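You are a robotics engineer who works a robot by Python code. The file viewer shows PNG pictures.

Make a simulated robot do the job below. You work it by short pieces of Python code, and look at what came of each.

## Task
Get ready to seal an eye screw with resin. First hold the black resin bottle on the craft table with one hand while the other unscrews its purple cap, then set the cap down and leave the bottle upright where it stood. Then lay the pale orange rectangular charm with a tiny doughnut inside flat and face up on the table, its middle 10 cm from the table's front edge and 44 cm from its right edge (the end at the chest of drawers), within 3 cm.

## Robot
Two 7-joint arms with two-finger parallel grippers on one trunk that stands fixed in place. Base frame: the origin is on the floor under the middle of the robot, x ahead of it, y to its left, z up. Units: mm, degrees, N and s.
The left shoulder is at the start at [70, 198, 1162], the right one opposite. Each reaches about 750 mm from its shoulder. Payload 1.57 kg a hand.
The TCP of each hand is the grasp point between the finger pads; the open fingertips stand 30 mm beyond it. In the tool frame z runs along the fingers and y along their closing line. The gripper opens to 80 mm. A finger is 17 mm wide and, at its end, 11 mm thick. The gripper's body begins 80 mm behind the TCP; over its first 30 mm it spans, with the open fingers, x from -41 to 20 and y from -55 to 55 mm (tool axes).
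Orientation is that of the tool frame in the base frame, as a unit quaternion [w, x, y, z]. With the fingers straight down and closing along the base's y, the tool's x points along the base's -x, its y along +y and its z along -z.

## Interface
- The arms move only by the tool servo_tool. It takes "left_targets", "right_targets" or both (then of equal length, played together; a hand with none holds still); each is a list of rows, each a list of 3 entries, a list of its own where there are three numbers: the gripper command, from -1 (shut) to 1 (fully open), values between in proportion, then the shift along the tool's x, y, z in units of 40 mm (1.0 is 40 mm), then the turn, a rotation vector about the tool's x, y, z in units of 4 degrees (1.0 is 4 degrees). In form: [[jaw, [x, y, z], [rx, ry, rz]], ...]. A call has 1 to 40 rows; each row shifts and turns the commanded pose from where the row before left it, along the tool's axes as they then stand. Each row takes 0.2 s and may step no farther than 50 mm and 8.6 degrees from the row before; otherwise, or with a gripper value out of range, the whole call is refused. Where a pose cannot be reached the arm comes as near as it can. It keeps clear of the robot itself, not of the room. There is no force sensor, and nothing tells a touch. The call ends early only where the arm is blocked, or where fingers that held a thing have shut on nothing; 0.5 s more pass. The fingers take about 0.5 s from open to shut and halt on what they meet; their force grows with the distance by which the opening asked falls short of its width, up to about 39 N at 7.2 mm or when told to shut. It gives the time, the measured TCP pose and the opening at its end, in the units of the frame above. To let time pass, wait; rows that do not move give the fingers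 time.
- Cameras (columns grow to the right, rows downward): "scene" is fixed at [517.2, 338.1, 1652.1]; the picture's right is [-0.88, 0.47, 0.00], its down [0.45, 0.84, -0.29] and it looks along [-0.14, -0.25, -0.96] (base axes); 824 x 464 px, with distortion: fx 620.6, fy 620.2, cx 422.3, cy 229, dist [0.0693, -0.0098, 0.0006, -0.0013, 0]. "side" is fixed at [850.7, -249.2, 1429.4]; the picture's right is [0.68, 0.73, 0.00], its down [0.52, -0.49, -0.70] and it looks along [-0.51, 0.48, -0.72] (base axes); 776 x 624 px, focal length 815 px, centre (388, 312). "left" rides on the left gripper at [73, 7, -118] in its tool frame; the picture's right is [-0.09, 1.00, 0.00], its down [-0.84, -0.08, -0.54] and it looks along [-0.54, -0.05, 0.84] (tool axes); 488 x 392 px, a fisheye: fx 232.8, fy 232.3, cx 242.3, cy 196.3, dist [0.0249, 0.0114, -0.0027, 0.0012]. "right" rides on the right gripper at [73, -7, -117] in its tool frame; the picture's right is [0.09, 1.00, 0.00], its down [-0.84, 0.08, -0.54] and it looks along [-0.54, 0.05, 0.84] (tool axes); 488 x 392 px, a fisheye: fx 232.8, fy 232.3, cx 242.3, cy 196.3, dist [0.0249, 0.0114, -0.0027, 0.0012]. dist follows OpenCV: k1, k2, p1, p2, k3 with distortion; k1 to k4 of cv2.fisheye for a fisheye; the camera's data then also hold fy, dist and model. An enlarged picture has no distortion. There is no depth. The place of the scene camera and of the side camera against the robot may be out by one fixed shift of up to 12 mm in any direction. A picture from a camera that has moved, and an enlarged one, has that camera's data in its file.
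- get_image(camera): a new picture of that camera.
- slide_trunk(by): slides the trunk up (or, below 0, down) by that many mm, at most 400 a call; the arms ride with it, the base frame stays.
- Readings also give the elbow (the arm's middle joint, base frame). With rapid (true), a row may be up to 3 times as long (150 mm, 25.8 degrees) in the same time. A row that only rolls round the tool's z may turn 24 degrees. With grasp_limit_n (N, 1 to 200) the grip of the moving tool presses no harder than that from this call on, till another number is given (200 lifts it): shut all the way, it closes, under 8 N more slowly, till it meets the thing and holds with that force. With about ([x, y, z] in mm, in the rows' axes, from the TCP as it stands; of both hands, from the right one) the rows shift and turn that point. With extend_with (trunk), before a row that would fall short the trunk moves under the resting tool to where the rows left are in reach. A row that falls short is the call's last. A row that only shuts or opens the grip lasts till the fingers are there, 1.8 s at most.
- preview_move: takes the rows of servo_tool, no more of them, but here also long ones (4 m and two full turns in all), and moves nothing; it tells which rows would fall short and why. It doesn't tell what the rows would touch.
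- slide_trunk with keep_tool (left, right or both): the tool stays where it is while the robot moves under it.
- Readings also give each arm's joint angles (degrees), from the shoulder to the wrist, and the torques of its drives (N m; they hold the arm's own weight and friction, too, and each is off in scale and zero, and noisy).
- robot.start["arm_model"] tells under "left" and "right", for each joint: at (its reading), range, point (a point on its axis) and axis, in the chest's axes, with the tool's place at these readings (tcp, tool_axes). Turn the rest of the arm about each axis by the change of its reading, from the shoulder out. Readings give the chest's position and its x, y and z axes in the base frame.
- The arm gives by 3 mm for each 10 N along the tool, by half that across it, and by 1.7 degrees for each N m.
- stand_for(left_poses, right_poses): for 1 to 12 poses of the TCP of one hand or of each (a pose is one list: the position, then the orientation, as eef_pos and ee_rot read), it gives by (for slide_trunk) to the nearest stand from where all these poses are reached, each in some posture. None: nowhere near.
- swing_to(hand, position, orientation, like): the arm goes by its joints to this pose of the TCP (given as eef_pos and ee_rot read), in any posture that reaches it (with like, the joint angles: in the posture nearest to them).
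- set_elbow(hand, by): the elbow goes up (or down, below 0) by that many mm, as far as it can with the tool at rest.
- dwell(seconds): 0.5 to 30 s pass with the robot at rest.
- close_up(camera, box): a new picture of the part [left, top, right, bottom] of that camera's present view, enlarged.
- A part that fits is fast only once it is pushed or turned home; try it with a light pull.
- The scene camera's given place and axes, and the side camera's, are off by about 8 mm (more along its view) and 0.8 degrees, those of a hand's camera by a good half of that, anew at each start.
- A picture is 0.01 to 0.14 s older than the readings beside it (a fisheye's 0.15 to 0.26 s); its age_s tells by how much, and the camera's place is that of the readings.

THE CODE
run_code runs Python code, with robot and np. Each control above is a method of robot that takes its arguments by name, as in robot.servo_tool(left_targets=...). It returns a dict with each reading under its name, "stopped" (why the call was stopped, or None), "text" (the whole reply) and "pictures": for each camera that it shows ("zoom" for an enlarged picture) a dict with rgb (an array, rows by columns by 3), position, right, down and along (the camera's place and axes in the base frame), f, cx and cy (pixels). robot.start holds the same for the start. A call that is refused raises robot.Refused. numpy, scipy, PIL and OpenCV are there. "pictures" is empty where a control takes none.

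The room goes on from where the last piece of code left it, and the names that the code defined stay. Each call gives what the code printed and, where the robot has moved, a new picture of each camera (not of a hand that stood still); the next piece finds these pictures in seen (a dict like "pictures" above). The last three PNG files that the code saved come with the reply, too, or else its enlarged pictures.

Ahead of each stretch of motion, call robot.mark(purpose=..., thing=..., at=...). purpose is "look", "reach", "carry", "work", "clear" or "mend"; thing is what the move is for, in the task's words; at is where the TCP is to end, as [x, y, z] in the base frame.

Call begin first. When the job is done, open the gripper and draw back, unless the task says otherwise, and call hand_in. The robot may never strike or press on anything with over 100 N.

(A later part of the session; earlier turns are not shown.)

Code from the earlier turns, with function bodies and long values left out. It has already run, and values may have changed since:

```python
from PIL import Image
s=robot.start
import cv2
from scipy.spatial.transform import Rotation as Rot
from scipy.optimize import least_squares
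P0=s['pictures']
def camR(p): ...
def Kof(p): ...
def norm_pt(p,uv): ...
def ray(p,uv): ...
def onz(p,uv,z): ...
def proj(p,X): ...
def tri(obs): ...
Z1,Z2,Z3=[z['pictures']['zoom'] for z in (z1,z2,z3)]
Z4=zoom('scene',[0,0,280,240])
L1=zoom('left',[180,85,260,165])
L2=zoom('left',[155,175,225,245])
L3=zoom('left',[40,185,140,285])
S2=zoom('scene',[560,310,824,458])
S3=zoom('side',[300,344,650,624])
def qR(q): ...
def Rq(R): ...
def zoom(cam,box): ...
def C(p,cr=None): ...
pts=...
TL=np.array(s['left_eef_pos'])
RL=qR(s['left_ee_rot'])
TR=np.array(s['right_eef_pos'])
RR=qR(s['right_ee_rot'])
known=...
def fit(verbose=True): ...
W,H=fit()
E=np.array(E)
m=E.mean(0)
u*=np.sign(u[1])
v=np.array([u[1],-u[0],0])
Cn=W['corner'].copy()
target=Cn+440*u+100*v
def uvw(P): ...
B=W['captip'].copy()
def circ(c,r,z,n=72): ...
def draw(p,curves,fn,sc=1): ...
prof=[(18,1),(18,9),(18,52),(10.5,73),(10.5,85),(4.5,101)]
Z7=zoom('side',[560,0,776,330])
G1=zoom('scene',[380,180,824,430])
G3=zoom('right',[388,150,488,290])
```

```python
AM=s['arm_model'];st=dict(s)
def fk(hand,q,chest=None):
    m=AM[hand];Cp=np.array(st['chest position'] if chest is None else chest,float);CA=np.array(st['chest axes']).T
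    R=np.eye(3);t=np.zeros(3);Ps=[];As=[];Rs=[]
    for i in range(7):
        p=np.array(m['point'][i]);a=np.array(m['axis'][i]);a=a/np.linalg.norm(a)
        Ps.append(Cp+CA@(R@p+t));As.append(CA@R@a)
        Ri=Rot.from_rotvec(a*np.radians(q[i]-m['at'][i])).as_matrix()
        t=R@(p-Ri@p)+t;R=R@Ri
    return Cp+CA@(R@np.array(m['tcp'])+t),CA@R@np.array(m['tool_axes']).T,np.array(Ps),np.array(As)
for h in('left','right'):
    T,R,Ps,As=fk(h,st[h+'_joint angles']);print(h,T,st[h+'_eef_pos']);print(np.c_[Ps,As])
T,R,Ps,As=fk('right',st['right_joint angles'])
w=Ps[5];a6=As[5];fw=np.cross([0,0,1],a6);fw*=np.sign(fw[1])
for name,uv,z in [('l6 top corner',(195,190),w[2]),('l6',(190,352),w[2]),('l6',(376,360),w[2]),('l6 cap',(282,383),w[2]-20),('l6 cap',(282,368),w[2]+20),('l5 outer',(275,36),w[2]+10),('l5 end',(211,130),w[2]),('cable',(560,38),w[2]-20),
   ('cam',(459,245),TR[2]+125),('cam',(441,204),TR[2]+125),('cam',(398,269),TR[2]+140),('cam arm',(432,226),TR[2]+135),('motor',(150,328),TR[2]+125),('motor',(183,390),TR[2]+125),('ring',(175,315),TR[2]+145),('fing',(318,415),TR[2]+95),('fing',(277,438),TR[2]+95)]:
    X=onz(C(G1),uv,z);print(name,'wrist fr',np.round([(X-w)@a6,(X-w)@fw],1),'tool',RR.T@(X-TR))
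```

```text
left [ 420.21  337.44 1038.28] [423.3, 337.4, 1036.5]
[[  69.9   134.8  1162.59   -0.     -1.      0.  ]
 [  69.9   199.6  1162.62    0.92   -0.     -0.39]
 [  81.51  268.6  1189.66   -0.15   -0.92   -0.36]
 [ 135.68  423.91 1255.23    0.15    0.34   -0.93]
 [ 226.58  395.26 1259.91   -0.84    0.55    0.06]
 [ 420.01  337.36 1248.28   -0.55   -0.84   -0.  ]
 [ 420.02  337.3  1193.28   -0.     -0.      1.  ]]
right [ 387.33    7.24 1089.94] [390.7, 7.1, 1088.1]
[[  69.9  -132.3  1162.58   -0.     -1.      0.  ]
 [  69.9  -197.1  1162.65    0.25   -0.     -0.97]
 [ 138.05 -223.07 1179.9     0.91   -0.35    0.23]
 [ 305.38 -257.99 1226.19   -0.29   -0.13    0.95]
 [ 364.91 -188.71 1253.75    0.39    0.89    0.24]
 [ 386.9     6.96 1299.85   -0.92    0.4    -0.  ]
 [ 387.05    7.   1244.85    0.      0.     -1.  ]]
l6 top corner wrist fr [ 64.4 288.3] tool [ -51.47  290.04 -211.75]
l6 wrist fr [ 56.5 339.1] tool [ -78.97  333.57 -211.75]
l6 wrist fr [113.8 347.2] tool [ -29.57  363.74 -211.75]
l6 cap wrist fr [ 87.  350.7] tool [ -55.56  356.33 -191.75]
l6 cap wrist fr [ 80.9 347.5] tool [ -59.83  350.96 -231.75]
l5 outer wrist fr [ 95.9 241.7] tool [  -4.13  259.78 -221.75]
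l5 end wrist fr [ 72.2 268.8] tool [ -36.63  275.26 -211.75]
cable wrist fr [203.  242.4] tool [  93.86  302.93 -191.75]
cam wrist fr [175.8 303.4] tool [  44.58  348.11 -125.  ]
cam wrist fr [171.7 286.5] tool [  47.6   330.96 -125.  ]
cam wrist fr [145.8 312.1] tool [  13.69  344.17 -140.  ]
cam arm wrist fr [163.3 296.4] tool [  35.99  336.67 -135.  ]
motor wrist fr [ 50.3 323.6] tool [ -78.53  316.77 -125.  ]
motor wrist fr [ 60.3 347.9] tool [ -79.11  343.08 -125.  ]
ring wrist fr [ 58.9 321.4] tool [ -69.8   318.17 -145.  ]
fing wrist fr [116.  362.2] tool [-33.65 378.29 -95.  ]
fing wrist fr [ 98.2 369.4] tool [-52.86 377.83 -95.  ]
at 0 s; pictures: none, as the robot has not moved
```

```python
T,R,Ps,As=fk('left',st['left_joint angles'])
w=Ps[5]+TL-T;a6=As[5];fw=np.cross([0,0,1],a6);fw*=np.sign(fw[0])
for name,uv,z in [('l6 top corner',(195,190),w[2]),('l6',(190,352),w[2]),('l6',(376,360),w[2]),('l6 cap',(282,383),w[2]-20),('l6 cap',(282,368),w[2]+20),('l5 outer',(275,36),w[2]+10),('l5 end',(211,130),w[2]),('cable',(560,38),w[2]-20),('l5 side',(560,45),w[2]+20),('l5 in',(560,212),w[2]-20),
   ('cam',(459,245),TL[2]+125),('cam',(441,204),TL[2]+125),('cam',(398,269),TL[2]+140),('cam arm',(432,226),TL[2]+135),('motor',(150,328),TL[2]+125),('motor',(183,390),TL[2]+125),('ring',(175,315),TL[2]+145),('fing',(318,415),TL[2]+95),('fing',(277,438),TL[2]+95)]:
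    X=onz(C(G1),uv,z);print(name,'wrist fr',np.round([(X-w)@a6,(X-w)@fw],1),'tool',RL.T@(X-TL))
# charm corners (top face)
cc=[]
for a,b,c in [((421,322),(680,262),(309,166)),((419,460),(569,222),(203,296)),((686,481),(511,375),(350,430)),((682,337),(632,421),(459,320))]:
    ob=[(C(Z2),a),(C(L1),c)]+([(C(Z3),b)] if b[0]!=680 else [])
    X,e=tri(ob);cc.append(X);print(X,e,uvw(X))
cc=np.array(cc);print(cc.mean(0),uvw(cc.mean(0)))
print('milk',[uvw(onz(C(L1),q,H+8)) for q in [(250,112),(358,182),(403,186),(443,110),(310,0)]])
print('cup',[uvw(onz(C(L1),q,H+1)) for q in [(212,222),(130,141),(54,222),(190,277),(190,165)]])
print('tray',[uvw(onz(C(S3),q,H+10)) for q in [(522,265),(660,266),(686,435),(540,435)]])
print('purple',[uvw(onz(C(P0['side']),q,H+15)) for q in [(640,371),(697,373),(706,415),(646,415)]])
print('uv lamp',[uvw(onz(C(P0['scene']),q,H+80)) for q in [(32,309),(155,341),(120,433),(115,305)]])
```

```text
l6 top corner wrist fr [34.6 33.7] tool [  -9.    -47.49 -210.  ]
l6 wrist fr [-24.4  32.8] tool [ -40.6     2.31 -210.  ]
l6 wrist fr [-22.3 -33.5] tool [  15.92   36.99 -210.  ]
l6 cap wrist fr [-31.7  -3.5] tool [ -14.31   28.31 -190.  ]
l6 cap wrist fr [-28.9   3.1] tool [ -18.22   22.38 -230.  ]
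l5 outer wrist fr [93.8  7.1] tool [  45.76  -82.38 -220.  ]
l5 end wrist fr [58.  28.8] tool [   8.04  -64.39 -210.  ]
cable wrist fr [ 112.3 -112.5] tool [ 155.85  -32.12 -190.  ]
l5 side wrist fr [ 94.3 -96. ] tool [ 132.25  -26.15 -230.  ]
l5 in wrist fr [  40.5 -109.3] tool [ 113.79   26.12 -190.  ]
cam wrist fr [ 36.6 -90.3] tool [  95.72   18.97 -125.  ]
cam wrist fr [ 54.5 -82.6] tool [  99.12   -0.13 -125.  ]
cam wrist fr [ 21.7 -59.5] tool [  61.84   14.53 -140.  ]
cam arm wrist fr [ 42.3 -75.6] tool [  86.58    6.2  -135.  ]
motor wrist fr [-9.3 43.6] tool [ -41.34  -16.21 -125.  ]
motor wrist fr [-34.1  28.1] tool [ -42.04   13.09 -125.  ]
ring wrist fr [-5.  34.4] tool [ -31.35  -14.75 -145.  ]
fing wrist fr [-39.3 -35.1] tool [  7.92  52.14 -95.  ]
fing wrist fr [-50.5 -17.1] tool [-13.34  51.58 -95.  ]
[424.06 314.41 757.16] [0.12 0.12] [718.58 180.37   7.48]
[458.58 275.96 759.28] [0.64 0.58 0.17] [666.99 177.52   9.6 ]
[508.14 317.64 759.91] [0.61 0.21 0.6 ] [661.32 242.03  10.22]
[474.78 356.35 759.93] [1.11 0.63 0.77] [712.28 245.89  10.25]
[466.39 316.09 759.07] [689.79 211.45   9.39]
milk [array([719.54, 157.59,   8.  ]), array([724.5 , 194.46,   8.  ]), array([732.28, 205.7 ,   8.  ]), array([756.06, 201.03,   8.  ]), array([753.88, 153.3 ,   8.  ])]
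cup [array([684.87, 167.48,   1.  ]), array([688.5 , 134.46,   1.  ]), array([653.29, 129.21,   1.  ]), array([666.38, 171.96,   1.  ]), array([694.42, 152.46,   1.  ])]
tray [array([476.56, 208.66,  10.  ]), array([478.01, 269.35,  10.  ]), array([396.26, 267.99,  10.  ]), array([394.32, 208.32,  10.  ])]
purple [array([592.2 , 330.06,  15.  ]), array([591.39, 390.26,  15.  ]), array([535.68, 386.55,  15.  ]), array([533.69, 325.49,  15.  ])]
uv lamp [array([147.29, 269.86,  80.  ]), array([316.45, 267.09,  80.  ]), array([321.13, 383.6 ,  80.  ]), array([247.29, 236.85,  80.  ])]
at 0 s; pictures: none, as the robot has not moved
```

```python
def xyz(a,b,c): return Cn+a*u+b*v+np.array([0,0,c])
def onv(p,uv,vv):
    o,d=ray(C(p),uv);t=(vv-(o-Cn)@v)/(d@v);return uvw(o+t*d)
print('lamp side',[onv(G3,q,299) for q in [(78,437),(262,388),(85,459),(289,406)]],onv(Z7,(628,355),303))
def Rdown(az):
    a=np.radians(az);x=np.array([np.cos(a),np.sin(a),0]);z=np.array([0,0,-1.]);return np.c_[x,np.cross(z,x),z]
def Rside(az,t):
    a,t=np.radians([az,t]);z=np.array([np.cos(a)*np.cos(t),np.sin(a)*np.cos(t),-np.sin(t)]);x=np.array([np.cos(a)*np.sin(t),np.sin(a)*np.sin(t),np.cos(t)]);return np.c_[x,np.cross(z,x),z]
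def ik(hand,P,R,q0,chest,wq=.02):
    lo,hi=np.array(AM[hand]['range']).T;q0=np.clip(q0,lo+.01,hi-.01)
    def r(q):
        T,Rr,_,_=fk(hand,q,chest);return np.r_[T+[3,0,-1.8]-P,np.degrees(Rot.from_matrix(Rr@R.T).as_rotvec())*3,(q-q0)*wq]
    so=least_squares(r,q0,bounds=(lo,hi));return so.x,np.linalg.norm(so.fun[:6])
ch0=np.array(st['chest position'])
for dz in(-100,-140,-180):
    ch=ch0+[0,0,dz];print('dz',dz)
    q,e=ik('left',B+[0,0,105],Rdown(180),st['left_joint angles'],ch);_,_,Ps,As=fk('left',q,ch);print(' L',q,e,uvw(Ps[3]),As[5])
    for az,t in((45,20),(60,20),(70,20)):
        Rg=Rside(az,t);q0=np.array(st['right_joint angles']);q0[6]=60
        q,e=ik('right',B+[0,0,32]-Rg[:,2]*12,Rg,q0,ch);_,_,Ps,As=fk('right',q,ch);print(' R',az,t,q,round(e,2),uvw(Ps[3]),uvw(Ps[5]),As[5])
Rg=Rside(50,20)
print(robot.stand_for(left_poses=[list(B+[0,0,105])+Rq(Rdown(0)),list(target+[0,0,32])+Rq(Rdown(221))],right_poses=[list(B+[0,0,32]-Rg[:,2]*12)+Rq(Rg)]*2)['text'])
print(robot.preview_move(left_targets=[[1,[0,0,1],[0,0,0]]])['text'])
```

```text
lamp side [array([572.12, 299.  , 293.36]), array([668.79, 299.  , 297.66]), array([567.81, 299.  , 305.47]), array([671.01, 299.  , 309.07])] [540.21 303.   296.56]
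dz -100
 L [-66.   147.    53.4   77.97 113.54 -67.91  35.28] 22.325705230189488 [822.95  79.92 387.98] [-0.58 -0.82 -0.03]
 R 45 20 [  64.61   -1.64  -83.76   52.14 -156.27   13.52   44.41] 0.04 [ 472.5  -247.56  208.95] [534.42  17.81 109.7 ] [-0.67  0.34 -0.66]
 R 60 20 [  83.52  -10.76 -124.76   37.79 -138.68  -14.6    66.81] 0.07 [ 488.51 -215.03  270.04] [480.52  24.75 109.64] [-0.5  -0.08 -0.86]
 R 70 20 [  78.66  -16.56 -122.9    21.05 -160.77  -31.48   83.13] 0.17 [ 514.7  -206.52  252.43] [446.42  37.01 109.68] [-0.23 -0.28 -0.93]
dz -140
 L [-66.   147.    60.12  74.35 112.49 -76.31  34.38] 18.001981083135107 [822.04  78.7  350.87] [-0.56 -0.83 -0.02]
 R 45 20 [  71.48    1.1   -87.18   59.08 -152.13   18.28   48.2 ] 0.04 [ 455.97 -247.72  194.75] [534.43  17.81 109.69] [-0.65  0.29 -0.7 ]
 R 60 20 [  91.69   -8.02 -125.87   46.56 -134.43  -11.82   67.75] 0.06 [ 475.31 -218.69  263.96] [480.51  24.75 109.62] [-0.49 -0.08 -0.87]
 R 70 20 [ 54.54  -9.06 -55.84  29.38 -65.44  35.26 -85.59] 0.08 [ 505.36 -241.74  144.58] [446.32  37.16 109.8 ] [0.04 0.35 0.94]
dz -180
 L [-66.   147.    67.12  71.23 110.57 -83.95  33.91] 16.772146475055017 [821.5   77.46 313.98] [-0.56 -0.83 -0.02]
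 R 45 20 [  77.89    2.88  -89.09   63.4  -145.73   21.48   48.28] 0.03 [ 445.11 -247.83  180.77] [534.44  17.81 109.68] [-0.65  0.29 -0.7 ]
 R 60 20 [ 58.21   0.68 -66.06  49.46 -83.46  22.02 -48.67] 0.08 [ 469.23 -261.7   110.74] [480.53  24.81 109.78] [-0.44  0.55  0.71]
 R 70 20 [ 57.58  -5.1  -57.53  37.49 -71.05  35.46 -73.43] 0.07 [ 487.17 -246.88  113.22] [446.32  37.17 109.78] [-0.16  0.41  0.9 ]
by: -100.0
every row is in reach
at 0 s; pictures: scene, side
```

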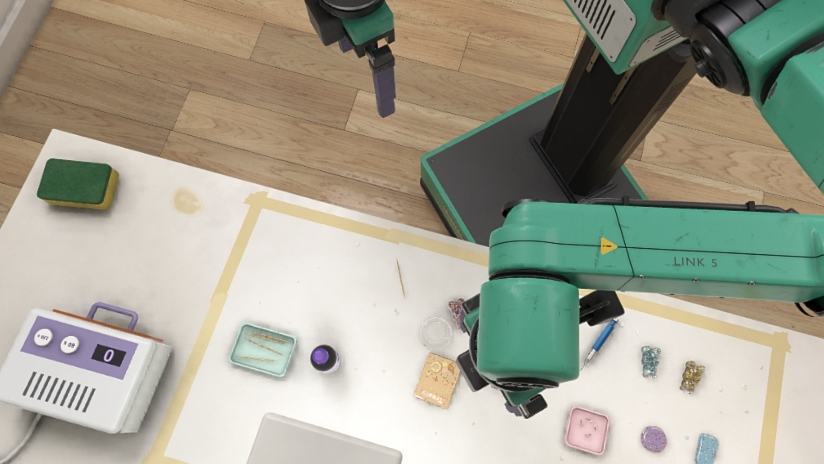

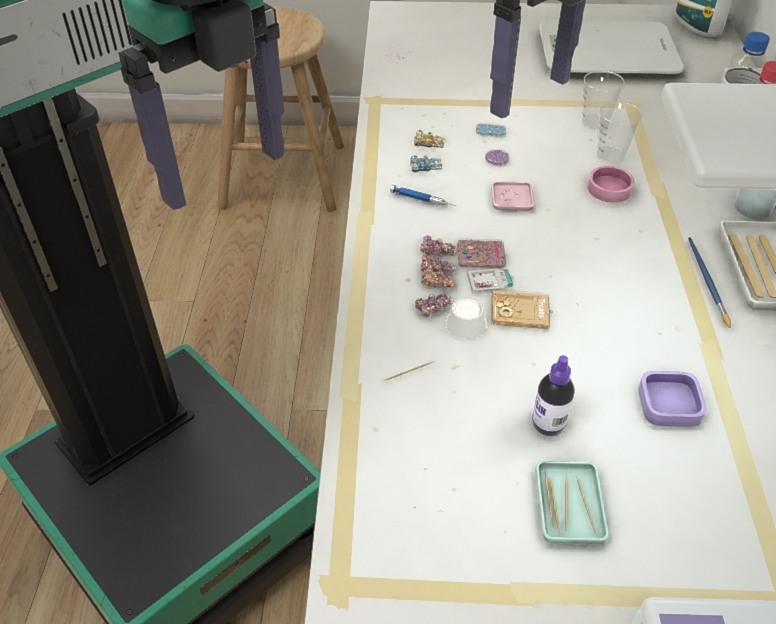

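```python
rng=np.random.default_rng(0)
def sols(hand,P,R,ch,n=40):
    lo,hi=np.array(AM[hand]['range']).T;out=[]
    for i in range(n):
        q,e=ik(hand,P,R,rng.uniform(lo,hi),ch,.003)
        if e<.5: out.append(q)
    return sorted(out,key=lambda q:(q[5]>0,q[2]))
ch=ch0+[0,0,-130]
for q in sols('left',B+[0,0,105],Rdown(180),ch,40):
    _,_,Ps,As=fk('left',q,ch);print(np.round(q),uvw(Ps[3]).round(),As[5])
```

```text
[ 97.  29. -95.  61.  96. -91.  32.] [793.  80. 307.] [-0.53 -0.85 -0.  ]
[ 90.  29. -83.  61.  87. -96.  32.] [792.  81. 287.] [-0.53 -0.85 -0.  ]
[  76.   23.  -54.   60.   62. -108.   28.] [774.  69. 241.] [-0.47 -0.88 -0.  ]
[  73.   19.  -47.   58.   55. -111.   26.] [765.  62. 231.] [-0.44 -0.9  -0.  ]
[  69.   11.  -31.   55.   36. -115.   19.] [743.  43. 217.] [-0.33 -0.94 -0.  ]
[  69.   -4.   -3.   46.    1. -115.    5.] [704.   8. 221.] [-0.09 -1.   -0.  ]
[ 89. -21.  74.  32. -77. -97. -10.] [672. -24. 287.] [ 0.18 -0.98 -0.  ]
[ 96. -21.  97.  31. -97. -92. -10.] [672. -25. 304.] [ 0.18 -0.98 -0.  ]
[ 110.  -15.  147.   37. -143.  -80.   -6.] [683. -20. 345.] [ 0.1 -1.  -0. ]
[ 79. -21.  62.  60. 111. 105. 146.] [670. -30. 252.] [-0.56  0.83 -0.  ]
[105. -23. 110.  60.  71.  85. 146.] [670. -37. 335.] [-0.56  0.83 -0.  ]
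[106. -23. 112.  60.  69.  84. 146.] [671. -37. 338.] [-0.56  0.83 -0.  ]
[113. -17. 128.  58.  54.  78. 150.] [686. -24. 362.] [-0.49  0.87 -0.  ]
[118.  -8. 147.  54.  34.  73. 158.] [711.  -2. 380.] [-0.37  0.93 -0.  ]
[118.  -8. 147.  54.  34.  73. 158.] [711.  -2. 380.] [-0.37  0.93 -0.  ]
at 0 s; pictures: none, as the robot has not moved
```

```python
ch=ch0+[0,0,-130]
for az,t in((35,20),(45,20)):
    Rg=Rside(az,t);print(az,t)
    for q in sols('right',B+[0,0,33]-Rg[:,2]*12,Rg,ch,24):
        _,_,Ps,As=fk('right',q,ch)
        if q[5]>0: print(np.round(q),uvw(Ps[3]).round(),uvw(Ps[5]).round(),As[5])
qL0=np.array(st['left_joint angles']);qR0=np.array(st['right_joint angles'])
qL1,e=ik('left',xyz(590,170,175),Rdown(-20),[97,35,-95,70,96,-91,-165],ch);print(qL1,e)
for a in np.linspace(0,1,11):
    T,R,Ps,As=fk('left',qL0+(qL1-qL0)*a,ch);print(round(a,1),uvw(T+R[:,2]*30).round(),R[:,2],'cam',uvw(T+R@[100,5,-135]).round(),'wr',uvw(Ps[5]).round(),'el',uvw(Ps[3]).round())
```

```text
35 20
[  93.  -15. -122.   61. -164.   32.  108.] [ 501. -204.  281.] [571.  21. 111.] [-0.08 -0.44 -0.89]
[  93.  -15. -122.   61. -164.   32.  108.] [ 501. -204.  281.] [571.  21. 111.] [-0.09 -0.44 -0.89]
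[  93.  -15. -122.   61. -164.   32.  108.] [ 501. -204.  281.] [571.  21. 111.] [-0.09 -0.44 -0.89]
45 20
[  82.   -3. -103.   60. -164.   18.   79.] [ 462. -232.  240.] [534.  18. 111.] [-0.37 -0.1  -0.92]
[  69.    1.  -86.   58. -153.   17.   46.] [ 459. -248.  197.] [534.  18. 111.] [-0.66  0.31 -0.68]
[  66.    1.  -81.   57. -150.   17.   38.] [ 462. -252.  185.] [534.  18. 111.] [-0.71  0.41 -0.58]
[  63.    1.  -77.   57. -149.   18.   32.] [ 465. -255.  176.] [534.  18. 111.] [-0.73  0.47 -0.5 ]
[  58.    0.  -69.   56. -146.   18.   20.] [ 473. -261.  159.] [534.  18. 111.] [-0.75  0.58 -0.32]
[  41.   -8.  -42.   56. -144.   23.  -16.] [ 521. -271.  111.] [534.  18. 111.] [-0.61  0.75  0.26]
[ 105.94   47.41  -91.46   93.83  101.54  -99.49 -152.76] 0.007458347059747323
0.0 [738. 194. 129.] [ 0.  0. -1.] cam [812. 127. 293.] wr [738. 194. 369.] el [1000.   54.  376.]
0.1 [770. 213. 128.] [ 0.03 -0.06 -1.  ] cam [867. 165. 288.] wr [786. 219. 367.] el [1027.   45.  356.]
0.2 [786. 219. 116.] [ 0.05 -0.15 -0.99] cam [904. 200. 268.] wr [820. 236. 353.] el [1044.   41.  330.]
0.3 [784. 217. 100.] [ 0.06 -0.25 -0.97] cam [917. 235. 238.] wr [836. 248. 332.] el [1048.   42.  302.]
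0.4 [764. 209.  85.] [ 0.05 -0.33 -0.94] cam [900. 269. 209.] wr [829. 256. 311.] el [1040.   49.  276.]
0.5 [732. 197.  76.] [ 0.03 -0.39 -0.92] cam [852. 298. 189.] wr [803. 258. 297.] el [1021.   61.  257.]
0.6 [694. 183.  75.] [-0.01 -0.41 -0.91] cam [780. 315. 186.] wr [762. 254. 294.] el [995.  74. 248.]
0.7 [657. 170.  82.] [-0.04 -0.38 -0.92] cam [697. 315. 203.] wr [715. 242. 303.] el [963.  87. 252.]
0.8 [626. 160.  96.] [-0.06 -0.3  -0.95] cam [614. 293. 236.] wr [667. 223. 324.] el [930.  96. 269.]
0.9 [604. 159. 117.] [-0.05 -0.17 -0.98] cam [546. 254. 275.] wr [625. 197. 353.] el [900. 100. 297.]
1.0 [592. 168. 147.] [-0.  0. -1.] cam [499. 205. 312.] wr [592. 168. 387.] el [876.  95. 334.]
at 0 s; pictures: none, as the robot has not moved
```

```python
from scipy.spatial import cKDTree
def box(x,y,z,d=8):
    g=[np.linspace(a,b,max(2,int(abs(b-a)/d)+1)) for a,b in(x,y,z)];return np.array(np.meshgrid(*g)).reshape(3,-1).T
def handpts(hand,op=80):
    cy=7 if hand=='left' else -7
    t=np.linspace(0,6.28,24);ring=np.vstack([np.c_[37*np.cos(t),37*np.sin(t),np.full(24,z)] for z in np.arange(-210,-125,10)])
    return np.vstack([box((-8.5,8.5),(op/2,op/2+11),(5,30)),box((-8.5,8.5),(-op/2-11,-op/2),(5,30)),box((-9,9),(op/2,op/2+16),(-80,5)),box((-9,9),(-op/2-16,-op/2),(-80,5)),
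        box((-20,20),(-55,55),(-110,-80)),box((-20,20),(-46,46),(-135,-110)),box((-43,-20),(-17,17),(-135,-80)),box((58,100),(cy-20,cy+20),(-146,-105)),box((20,60),(-10,10),(-146,-130)),ring])
def armpts(hand,q,ch,op=80):
    T,R,Ps,As=fk(hand,q,ch);off=np.array([3,0,-1.8]);T=T+off;Ps=Ps+off
    a=As[5]*(1 if hand=='left' else -1);f=As[4]*np.sign(As[4]@(Ps[5]-Ps[4]));n=np.cross(a,f);M=np.c_[a,f,n]
    t=np.linspace(0,6.28,24);l6=np.vstack([np.c_[np.full(24,z),35*np.cos(t),35*np.sin(t)] for z in np.arange(-32,98,10)])
    l5=box((38,105),(-260,0),(-30,30),15)
    return np.vstack([T+handpts(hand,op)@R.T,Ps[5]+np.vstack([l6,l5])@M.T])
def U(P): P=P-Cn;return np.c_[P@u,P@v,P[:,2]]
def dbox(Q,lo,hi): return np.linalg.norm(np.maximum(0,np.maximum(np.array(lo)-Q,Q-np.array(hi))),axis=1).min()
def dcyl(Q,c,r,z0,z1): return np.hypot(np.maximum(0,np.hypot(Q[:,0]-c[0],Q[:,1]-c[1])-r),np.maximum(0,np.maximum(z0-Q[:,2],Q[:,2]-z1))).min()
def clear(P):
    Q=U(P);b=uvw(B);on=Q[:,1]>-5
    return dict(lamp=round(dbox(Q,(533,296,290),(677,700,313))),bottle=round(min(dcyl(Q,b,18,0,64),dcyl(Q,b,10,64,87),dcyl(Q,b,6,87,101))),table=round(Q[on,2].min()) if on.any() else 999,tray=round(dbox(Q,(392,205,0),(480,272,12))),uv=round(dbox(Q,(130,230,0),(330,400,100))))
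for end in [(590,170,150),(560,180,145),(545,200,145),(532,228,145)]:
    qL1,e=ik('left',xyz(*end),Rdown(-20),[97,35,-95,70,96,-91,-165],ch);print(end,qL1,e)
    cs=[clear(armpts('left',qL0+(qL1-qL0)*a,ch)) for a in np.linspace(0,1,41)]
    zs=[fk('left',qL0+(qL1-qL0)*a,ch)[0][2] for a in np.linspace(0,1,41)]
    print({k:min(c[k] for c in cs) for k in cs[0]},'end',cs[-1],'sink',min(zs[0],zs[-1])-min(zs))
```

```text
(590, 170, 150) [ 103.49   48.45  -92.71   95.74   99.66  -96.44 -152.37] 0.008187392736124963
{'lamp': 18, 'bottle': 66, 'table': 51, 'tray': 131, 'uv': 224} end {'lamp': 74, 'bottle': 67, 'table': 120, 'tray': 153, 'uv': 225} sink 61.404100638449336
(560, 180, 145) [ 102.2    40.93  -93.17   85.68   98.83  -95.51 -155.08] 0.005585079539179053
{'lamp': 3, 'bottle': 35, 'table': 34, 'tray': 104, 'uv': 197} end {'lamp': 67, 'bottle': 35, 'table': 115, 'tray': 130, 'uv': 200} sink 73.52053398198996
(545, 200, 145) [ 101.44   35.39  -93.32   74.98   98.16  -95.62 -160.28] 0.0019295031167695707
{'lamp': 0, 'bottle': 24, 'table': 19, 'tray': 84, 'uv': 183} end {'lamp': 47, 'bottle': 24, 'table': 115, 'tray': 117, 'uv': 188} sink 88.94988772206625
(532, 228, 145) [ 100.41   27.62  -93.43   58.78   97.16  -95.98 -168.74] 0.007827244870626865
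{'lamp': 0, 'bottle': 4, 'table': -7, 'tray': 59, 'uv': 167} end {'lamp': 20, 'bottle': 36, 'table': 115, 'tray': 107, 'uv': 179} sink 114.7682699422362
at 0 s; pictures: none, as the robot has not moved
```

```python
for end in [(620,140,165),(600,120,165),(640,150,165),(640,120,165),(600,150,180)]:
  for q0 in ([100,55,-93,100,96,-95,-150],[85,55,-75,100,90,-105,-150]):
    qL1,e=ik('left',xyz(*end),Rdown(-20),q0,ch);print(end,qL1,round(e,2))
    cs=[clear(armpts('left',qL0+(qL1-qL0)*a,ch)) for a in np.linspace(0,1,41)]
    Ts=np.array([fk('left',qL0+(qL1-qL0)*a,ch)[0] for a in np.linspace(0,1,41)]);zs=Ts[:,2]
    print('    ',{k:min(c[k] for c in cs) for k in cs[0]},'sink',round(min(zs[0],zs[-1])-min(zs)),'len',round(np.linalg.norm(np.diff(Ts,axis=0),axis=1).sum()))
def mkrows(P0_,R0_,poses,jaw):
    rows=[];P,R=np.array(P0_,float),R0_
    for i,(P1,R1_) in enumerate(poses):
        j=jaw[i] if np.ndim(jaw) else jaw
        rows.append([float(j),[float(x) for x in R.T@(P1-P)/40],[float(x) for x in np.degrees(Rot.from_matrix(R.T@R1_).as_rotvec())/4]]);P,R=P1,R1_
    return rows
print(robot.preview_move(left_targets=mkrows(TL,RL,[(xyz(600,150,200),Rdown(180)),(B+[0,0,140],Rdown(180))],1))['text'])
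```

```text
(620, 140, 165) [ 104.59   55.96  -89.34  108.37  101.89  -99.46 -146.56] 0.0
     {'lamp': 40, 'bottle': 99, 'table': 76, 'tray': 168, 'uv': 262} sink 45 len 275
(620, 140, 165) [  89.     54.69  -71.01  108.57   95.4  -107.38 -145.38] 0.0
     {'lamp': 34, 'bottle': 104, 'table': 79, 'tray': 174, 'uv': 263} sink 43 len 277
(600, 120, 165) [ 104.54   51.97  -89.18  108.38  102.48  -98.75 -142.57] 0.0
     {'lamp': 49, 'bottle': 94, 'table': 75, 'tray': 160, 'uv': 251} sink 47 len 294
(600, 120, 165) [  89.33   50.64  -71.41  108.61   95.53 -107.24 -141.25] 0.0
     {'lamp': 45, 'bottle': 98, 'table': 76, 'tray': 165, 'uv': 253} sink 47 len 298
(640, 150, 165) [ 104.81   60.02  -89.32  110.05  101.71 -100.08 -148.89] 0.0
     {'lamp': 34, 'bottle': 109, 'table': 80, 'tray': 180, 'uv': 275} sink 41 len 255
(640, 150, 165) [  88.69   58.81  -70.54  110.24   95.88 -107.41 -147.79] 0.0
     {'lamp': 28, 'bottle': 115, 'table': 83, 'tray': 186, 'uv': 276} sink 38 len 254
(640, 120, 165) [ 105.42   60.91  -88.76  116.51  103.42  -99.72 -143.17] 0.0
     {'lamp': 45, 'bottle': 118, 'table': 86, 'tray': 187, 'uv': 282} sink 36 len 249
(640, 120, 165) [  88.76   59.67  -70.06  116.71   98.16 -107.09 -141.84] 0.0
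     {'lamp': 39, 'bottle': 124, 'table': 88, 'tray': 193, 'uv': 283} sink 35 len 249
(600, 150, 180) [ 105.44   50.46  -88.77  100.61  102.25 -101.   -148.56] 0.0
     {'lamp': 30, 'bottle': 86, 'table': 76, 'tray': 157, 'uv': 254} sink 46 len 305
(600, 150, 180) [  91.18   49.1   -71.14  100.86   94.67 -109.23 -147.32] 0.0
     {'lamp': 22, 'bottle': 90, 'table': 78, 'tray': 163, 'uv': 256} sink 44 len 308
left hand would fall short: row 2 (row 2: joint 1, 2 at its end (1 is at the shoulder); short by 56.0 mm and 0.0 degrees; another posture of the arm reaches the last pose; with extend_with the robot looks for a place from which the rows are in reach)
at 0 s; pictures: scene, side
```

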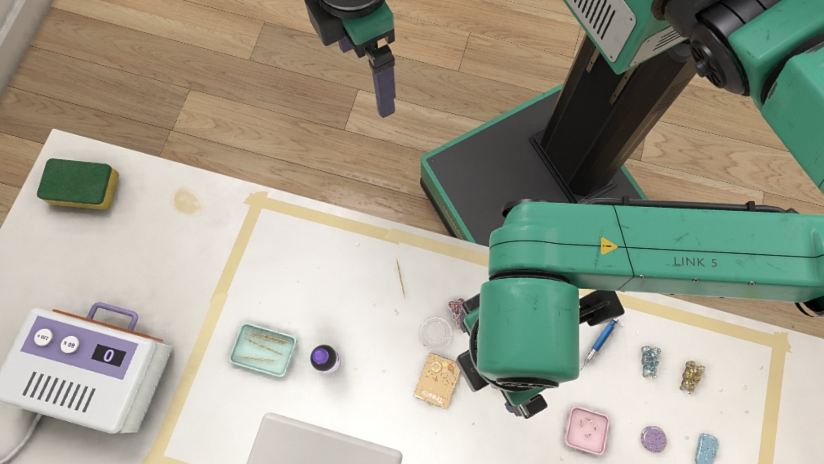

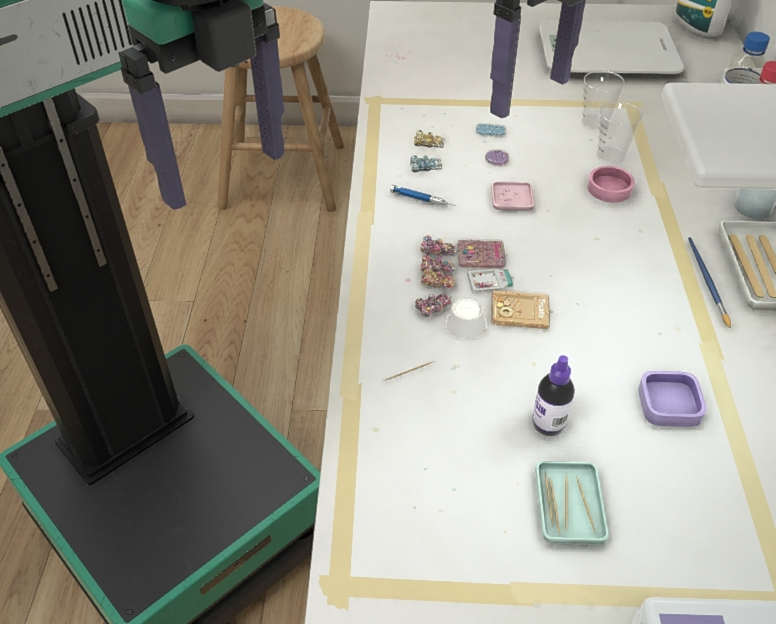

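```python
def upd(r,show=True):
    for k,v_ in r.items():
        if k not in('pictures',): st[k]=v_
    for c,p in r.get('pictures',{}).items(): p['cam']=c
    if show: print(r['text'])
    return r
def pose(h): return np.array(st[h+'_eef_pos'],float),qR(st[h+'_ee_rot'])
def L_(x): return [float(a) for a in x]
Pe=xyz(630,130,165)
qL1,e=ik('left',Pe,Rdown(-18),[100,55,-93,100,96,-95,-150],ch);print(qL1,e)
robot.mark(purpose='reach',thing='purple cap of the resin bottle',at=L_(Pe))
r=upd(robot.slide_trunk(by=-130),False);print(r['stopped'],r['left_eef_pos'],r['chest position'])
if not r['stopped']:
    upd(robot.swing_to(hand='left',position=L_(Pe),orientation=Rq(Rdown(-18)),like=L_(qL1)))
```

```text
[ 105.08   58.47  -89.15  112.52  102.66  -99.55 -142.83] 0.0028941668599822734
None [422.3, 337.7, 907.1] [1.2, 1.0, 1032.7]
clock: 6.8
left_eef_pos: [451.0, 215.1, 914.3]
left_ee_rot: [0.0, 0.988, -0.156, -0.001]
left_grip_width: 80.1
left_joint angles: [106.1, 58.4, -90.3, 112.4, 102.9, -99.1, -142.9]
left_joint torques: [9.19, 0.26, 5.72, -1.1, -0.96, 0.06, 0.09]
left_elbow: [219.1, 398.1, 1072.7]
right_eef_pos: [390.5, 6.8, 958.8]
right_ee_rot: [-0.001, 0.0, 1.0, 0.0]
right_grip_width: 80.1
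right_joint angles: [104.4, 20.3, -82.2, 84.4, -77.5, 103.8, -113.4]
right_joint torques: [10.88, -0.17, 5.57, -0.05, 0.67, 0.11, -0.23]
right_elbow: [306.2, -259.3, 1096.2]
trunk travel left (down, up): [-606.0, 334.0]
chest position: [3.5, 0.9, 1031.0]
chest axes: [[1.0, 0.0, -0.0028], [0.0, 1.0, -0.0008], [0.0028, 0.0008, 1.0]]
at 7 s; pictures: scene, right, left, side
```

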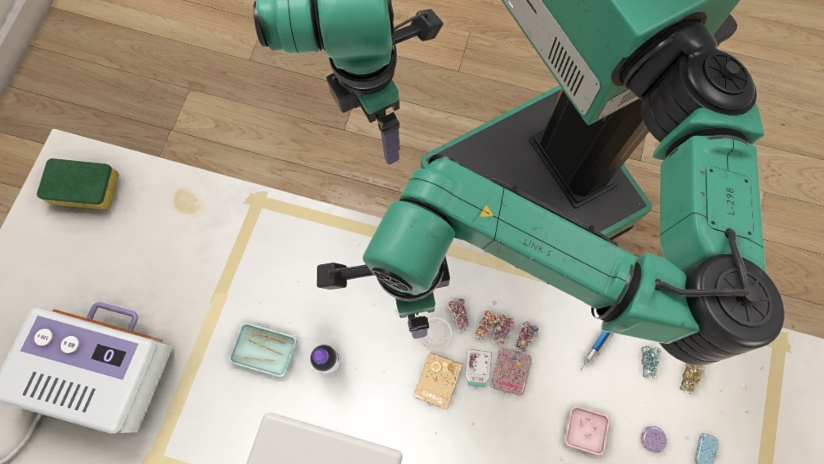

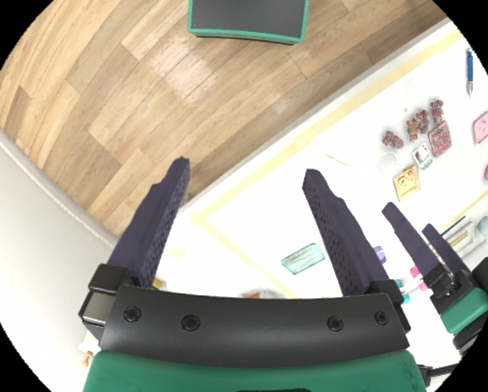

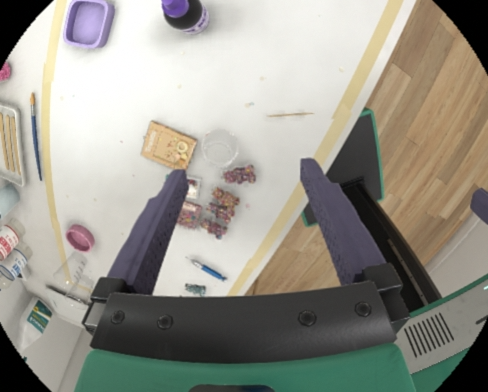

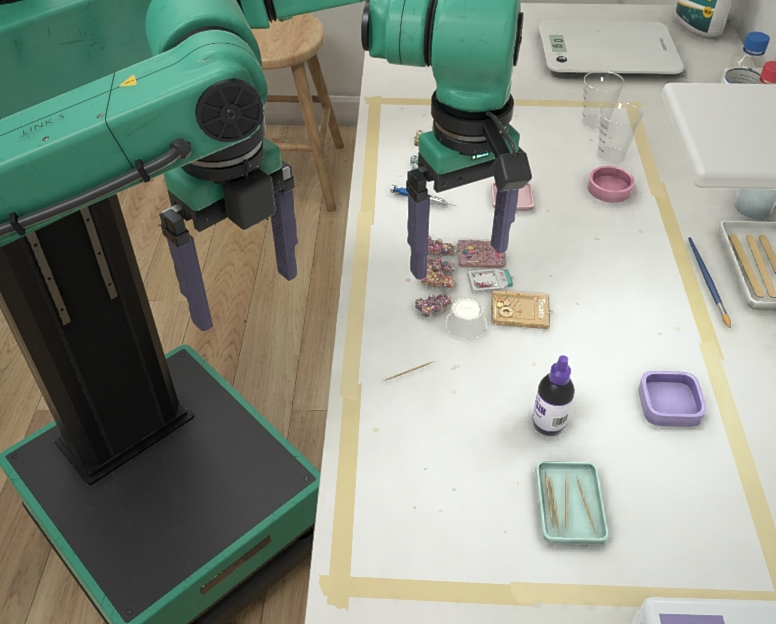

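```python
M1=zoom('left',[135,105,245,215])
M2=zoom('left',[145,0,225,80])
M3=zoom('side',[395,195,525,300])
for n,p in (('M1',M1),('M2',M2)):
    print(n,{k:proj(C(p),W[k])[0].round(1).tolist() for k in ('captip','spot','spot2','donut','eye','eye2','cup')})
T1,R1_=pose('left')
print(proj(C(M3),[T1+R1_@[a*8.06,b*40,29.5] for a in(1,-1) for b in(1,-1)]))
```

```text
M1 {'captip': [58.6, -675.6], 'spot': [195.8, -85.6], 'spot2': [196.5, -266.1], 'donut': [224.5, 198.0], 'eye': [50.0, 146.2], 'eye2': [149.7, 345.1], 'cup': [375.0, 231.2]}
M2 {'captip': [145.3, -8.9], 'spot': [261.9, 492.3], 'spot2': [262.5, 338.9], 'donut': [286.3, 733.3], 'eye': [138.0, 689.2], 'eye2': [222.7, 858.2], 'cup': [414.2, 761.4]}
[[182.45 484.86]
 [603.19 347.43]
 [138.63 424.57]
 [555.48 290.54]]
at 7 s; pictures: 035_zoom.png, 036_zoom.png, 037_zoom.png
```

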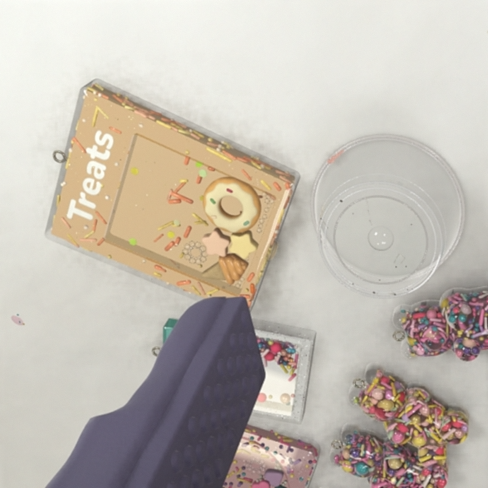

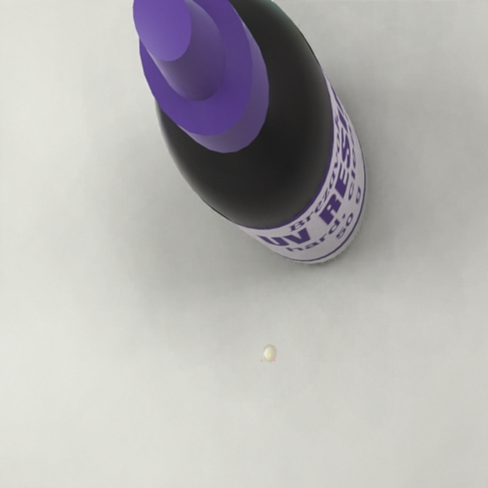

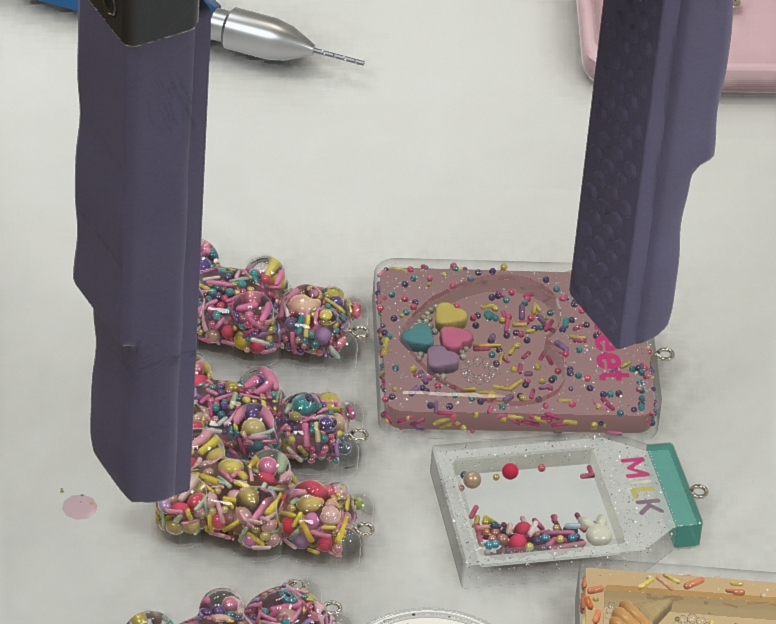

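```python
pts['captip'][1].append((M2,(162,20)))
pts['spot2'][1].append((M2,(269.5,353)))
pts['donut'][1].append((M1,(231.5,206)))
pts['eye'][1].append((M1,(58.5,156.5)))
pts['eye2'][1].append((M1,(157.5,351.5)))
pts['cup'][1].append((M1,(380.5,238)))
known+=[(M3,(189,490),T1,R1_,(1,1)),(M3,(620,349),T1,R1_,(1,-1)),(M3,(570,292),T1,R1_,(-1,-1))]
W,H=fit()
```

```text
res tapec scene [ 0.1  -0.63]
  finger side [ 0.75 -0.11]
  finger side [ 0.77 -0.32]
  finger side [ 1.48 -0.84]
  finger right [-0.74 -0.17]
  finger left [0.71 0.22]
  finger side [-1.55  0.  ]
  finger side [-1.18  0.11]
{'scene': array([  6.74,   1.6 , -14.66,   0.16,   0.61,   0.81]), 'side': array([-2.65, -3.88,  2.87,  0.24, -0.14,  0.16]), 'left': array([-0.16,  0.12,  1.72,  0.61, -0.53, -0.03]), 'right': array([-4.31, -0.8 ,  3.66,  0.61,  0.19,  0.18])} [749.63   8.01  29.59] 32.95573922746881
h sd 1.173461093594811
captip [588.52 216.19 850.14] [0.36 0.4  1.11]
spot [526.76 266.06 749.62] [0.32 0.35 1.18]
spot2 [559.99 244.53 749.64] [0.34 0.36 1.21]
spot3 [493.7  174.49 749.67] [0.36 0.32 1.18]
spot4 [470.28 203.01 749.68] [0.33 0.31 1.18]
donut [457.91 297.51 758.55] [0.26 0.28 1.19]
eye [491.62 338.7  754.92] [0.3  0.35 1.22]
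eye2 [422.24 350.8  753.68] [0.34 0.4  1.22]
cup [435.77 255.41 775.87] [0.27 0.26 1.17]
drill [280.05 401.38 755.15] [0.59 0.58 1.33]
spot5 [257.18 493.59 749.62] [0.72 0.71 1.21]
spot6 [366.55 487.55 749.57] [0.6  0.65 1.2 ]
spot7 [108.04 557.44 749.64] [1.04 1.08 1.22]
spot8 [176.33 397.28 749.67] [0.76 0.78 1.2 ]
tapec [574.96 -43.52 749.54] [0.73 0.5  1.2 ]
corner [ 801.74 -319.69  749.61] [1.67 1.36 1.22]
at 7 s; pictures: none, as the robot has not moved
```

```python
B=W['captip'].copy();B[2]=H;B0=B.copy()
E=np.array([onz(C(S3),uv,H) for uv in [(76,0),(60,150),(42,318),(11,622)]]+[onz(C(Z4),uv,H) for uv in [(118,248),(313,300),(822,440)]]+[onz(C(S2),(822,91),H)])
m=E.mean(0);u=np.linalg.svd(E-m)[2][0];u*=np.sign(u[1]);v=np.array([u[1],-u[0],0]);Cn=W['corner'].copy();Cn[2]=H;target=xyz(440,100,0);print(u,target,uvw(B))
def ease(n,ramp=.25):
    t=(np.arange(n)+.5)/n;w=np.minimum(1,np.minimum(t,1-t)/ramp+.1);return np.cumsum(w)/w.sum()
def slerp(Ra,Rb,a): return Ra@Rot.from_rotvec(Rot.from_matrix(Ra.T@Rb).as_rotvec()*a).as_matrix()
def bez(cp,a):
    cp=[np.array(c,float) for c in cp]
    while len(cp)>1: cp=[p*(1-a)+q*a for p,q in zip(cp,cp[1:])]
    return cp[0]
def sim(pl=None,pr=None,opl=80,opr=80,every=2):
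    ch=np.array(st['chest position']);q={h:np.array(st[h+'_joint angles']) for h in('left','right')};n=len(pl or pr)
    for i in range(n):
        out=[]
        for h,pp in(('left',pl),('right',pr)):
            if pp: q[h],e=ik(h,*pp[i],q[h],ch);out.append((h,e))
        if i%every==every-1 or i==n-1:
            A={'left':armpts('left',q['left'],ch,opl),'right':armpts('right',q['right'],ch,opr)}
            print(i,'hands',round(cKDTree(A['left']).query(A['right'])[0].min()),*[f"| {h} {np.round(q[h]).astype(int).tolist()} e{e:.1f} {list(clear(A[h]).values())}" for h,e in out])
Rg=Rside(44,21);Pg=B+[0,0,33]-Rg[:,2]*10;Ppre=Pg-Rg[:,2]*55
Pr,Rr=pose('right');Pl,Rl=pose('left')
print('angle',np.degrees(Rot.from_matrix(Rr.T@Rg).magnitude()))
n=23;aa=ease(n,.15)
pr=[(bez([Pr,Ppre-Rg[:,2]*90,Ppre],a),slerp(Rr,Rg,a)) for a in aa]
Pab=B+[0,0,142]
pl=[(bez([Pl,B+[-15,0,165],Pab],a),slerp(Rl,Rdown(-17),a)) for a in aa]
sim(pl,pr,60,70)
rowsL=mkrows(Pl,Rl,pl,0.1);rowsR=mkrows(Pr,Rr,pr,.6)
print(max(np.linalg.norm(r_[2])*4 for r_ in rowsR))
print(robot.preview_move(left_targets=rowsL,right_targets=rowsR)['text'])
```

```text
[-0.71  0.71 -0.  ] [561.01  61.95 749.63] [529.51 228.59   0.  ]
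angle 144.00986370131227
1 hands 87 | left [106, 57, -90, 110, 103, -99, -144] e0.0 [102, 112, 135, 193, 263] | right [103, 20, -82, 83, -77, 101, -110] e0.0 [292, 241, 197, 274, 330]
3 hands 88 | left [105, 53, -91, 104, 102, -99, -147] e0.0 [87, 94, 134, 178, 249] | right [98, 21, -82, 80, -77, 94, -103] e0.0 [271, 208, 155, 241, 303]
5 hands 78 | left [105, 49, -91, 97, 101, -99, -149] e0.0 [73, 76, 134, 163, 236] | right [93, 22, -81, 79, -77, 85, -96] e0.0 [257, 174, 138, 207, 276]
7 hands 63 | left [104, 46, -91, 91, 100, -98, -152] e0.0 [61, 60, 132, 151, 224] | right [87, 23, -81, 78, -77, 76, -87] e0.0 [251, 143, 95, 176, 250]
9 hands 49 | left [103, 42, -92, 85, 99, -98, -155] e0.0 [51, 48, 131, 140, 214] | right [82, 24, -80, 79, -78, 66, -79] e0.0 [242, 115, 76, 147, 227]
11 hands 40 | left [103, 39, -92, 79, 99, -98, -157] e0.0 [43, 39, 129, 132, 206] | right [78, 25, -80, 79, -80, 55, -69] e0.0 [239, 91, 62, 121, 207]
13 hands 39 | left [102, 36, -92, 74, 98, -98, -159] e0.0 [36, 33, 126, 124, 199] | right [74, 25, -81, 80, -84, 44, -58] e0.0 [238, 69, 51, 98, 191]
15 hands 42 | left [102, 33, -92, 69, 98, -97, -162] e0.0 [29, 30, 123, 118, 192] | right [71, 24, -82, 80, -91, 33, -42] e0.0 [230, 52, 43, 77, 179]
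17 hands 47 | left [101, 31, -92, 65, 97, -97, -163] e0.0 [24, 28, 119, 112, 185] | right [68, 21, -81, 80, -108, 26, -17] e0.0 [222, 39, 39, 58, 170]
19 hands 51 | left [100, 29, -93, 62, 97, -96, -165] e0.0 [22, 27, 116, 107, 179] | right [58, 16, -70, 81, -136, 29, 9] e0.0 [218, 30, 37, 41, 163]
21 hands 54 | left [100, 29, -93, 60, 97, -96, -165] e0.0 [22, 27, 113, 104, 177] | right [50, 11, -62, 81, -152, 32, 21] e0.0 [217, 28, 37, 31, 158]
22 hands 54 | left [100, 29, -93, 60, 97, -96, -165] e0.0 [22, 26, 112, 103, 176] | right [49, 10, -61, 81, -155, 32, 23] e0.0 [216, 28, 38, 29, 157]
7.126133530830872
every row is in reach
at 7 s; pictures: scene, side
```

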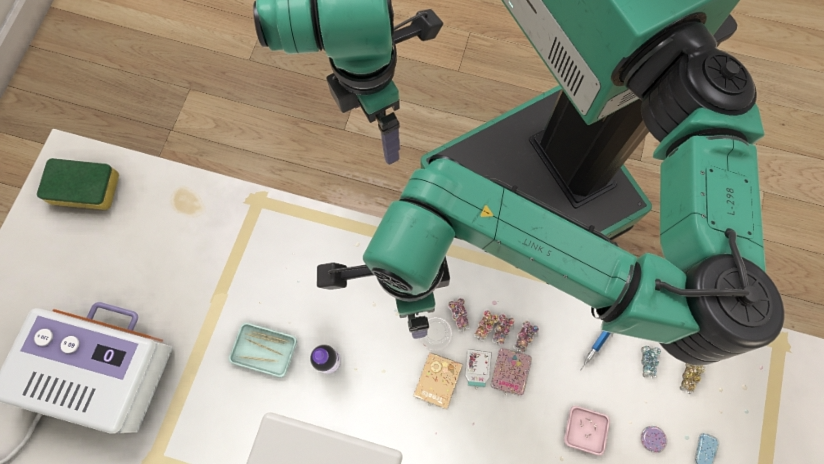

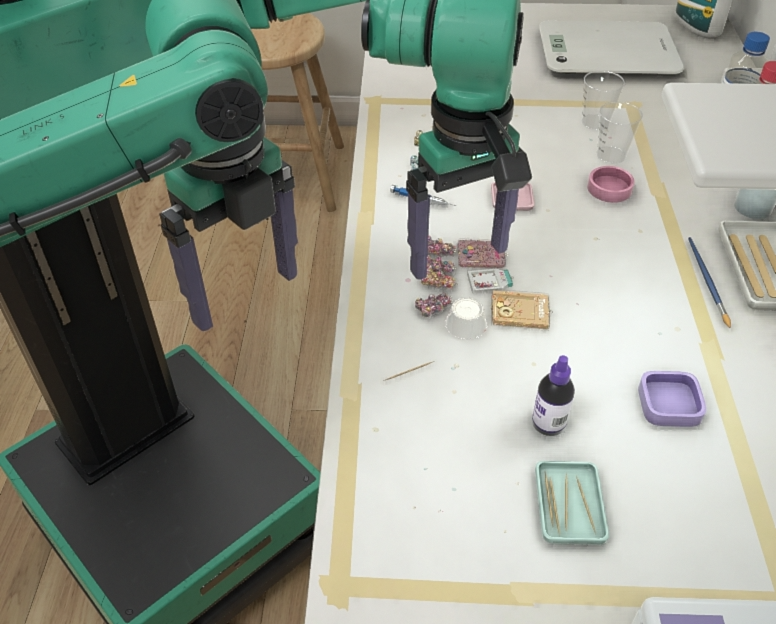

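```python
robot.mark(purpose='reach',thing='black resin bottle and its purple cap',at=L_(Ppre))
r=upd(robot.servo_tool(left_targets=rowsL,right_targets=rowsR))
print(Pab,Ppre)
```

```text
clock: 12.4
left_eef_pos: [588.3, 220.3, 892.6]
left_ee_rot: [-0.001, 0.989, -0.148, 0.0]
left_grip_width: 44.2
left_joint angles: [99.4, 28.3, -91.7, 59.6, 95.5, -96.5, -165.5]
left_joint torques: [12.77, 0.8, 4.27, -0.82, -1.01, 0.1, 0.03]
left_elbow: [303.4, 293.7, 1070.2]
right_eef_pos: [544.0, 176.1, 807.3]
right_ee_rot: [-0.212, 0.763, 0.309, 0.527]
right_grip_width: 64.3
right_joint angles: [52.1, 11.4, -64.7, 81.5, -156.4, 32.0, 28.4]
right_joint torques: [10.38, -3.11, 5.19, 5.25, 0.3, -0.51, -0.17]
right_elbow: [275.9, -222.8, 886.8]
left joints allow a turn about the tool's z of: [0.0, -340.0]
right joints allow a turn about the tool's z of: [100.0, -250.0]
trunk travel left (down, up): [-606.0, 334.0]
chest position: [4.0, 0.8, 1031.2]
chest axes: [[1.0, 0.0, -0.0033], [0.0, 1.0, -0.0007], [0.0033, 0.0007, 1.0]]
[588.52 216.19 891.63] [544.87 174.04 805.92]
at 12 s; pictures: scene, right, left, side
```

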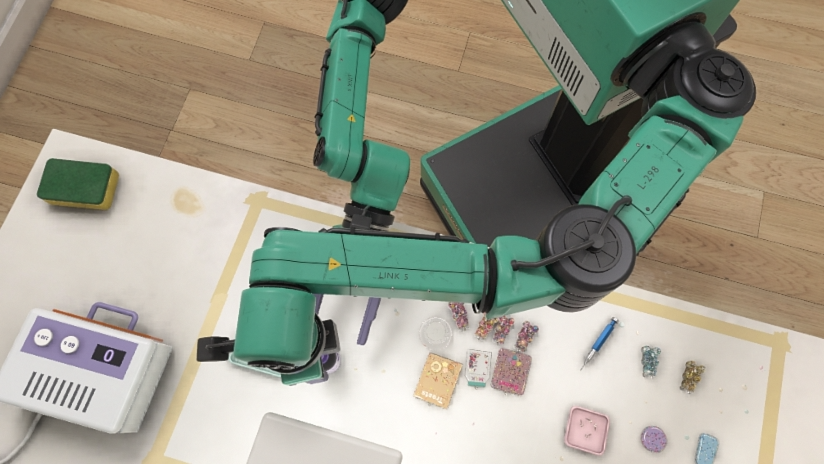

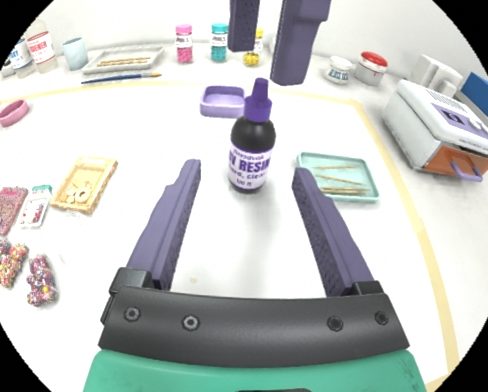

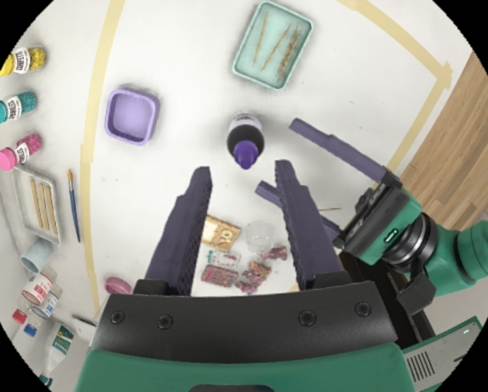

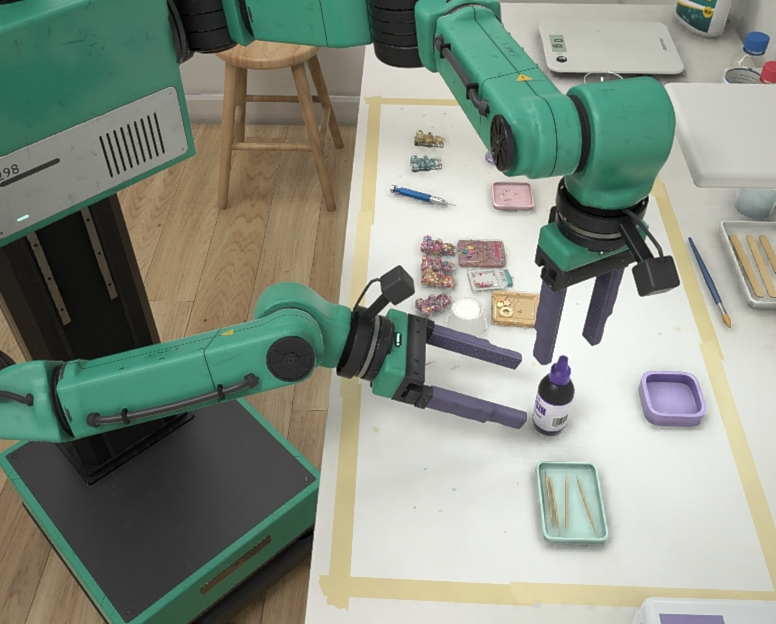

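```python
N1=zoom('left',[190,100,300,210])
N2=zoom('right',[170,40,330,200])
N3=zoom('side',[490,315,640,440])
T2,R2_=pose('left');T3,R3_=pose('right')
for p in(N1,N2,N3):
    print(p['cam'],'cap',proj(C(p),W['captip']).round(1).tolist(),'L',proj(C(p),[T2+R2_@[a*8,b*22.1,29.6] for a in(1,-1) for b in(1,-1)]).round(1).tolist(),'R',proj(C(p),[T3+R3_@[a*8,b*32.15,29.6] for a in(1,-1) for b in(1,-1)]).round(1).tolist())
prof=[(18,1),(18,52),(9.8,74),(9.8,85),(4.5,100.5)]
def tips(T,R,op): return [np.array([T+R@[8,b*op/2,15],T+R@[8,b*op/2,29.6],T+R@[-8,b*op/2,29.6],T+R@[-8,b*op/2,15]]) for b in(1,-1)]
for p,fn,sc in((N1,'a.png',2),(N2,'b.png',2),(N3,'c.png',1)):
    draw(p,[circ(B,r_,H+z) for r_,z in prof]+tips(T2,R2_,44.2)+tips(T3,R3_,64.3),fn,sc)
```

```text
left cap [[251.3, 297.0]] L [[359.6, 283.3], [92.1, 306.5], [362.0, 369.2], [108.0, 389.9]] R [[435.4, 137.4], [302.8, 381.4], [446.2, 129.1], [319.6, 360.5]]
right cap [[267.1, 167.2]] L [[347.1, 140.4], [245.4, 61.3], [282.4, 150.0], [187.0, 66.2]] R [[352.2, 400.9], [116.3, 381.4], [340.3, 451.6], [116.4, 434.1]]
side cap [[381.3, 216.8]] L [[330.1, 228.3], [527.6, 148.9], [281.4, 170.0], [477.2, 92.6]] R [[206.9, 486.8], [184.6, 233.4], [168.3, 532.8], [148.4, 280.2]]
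at 12 s; pictures: a.png, b.png, c.png
```

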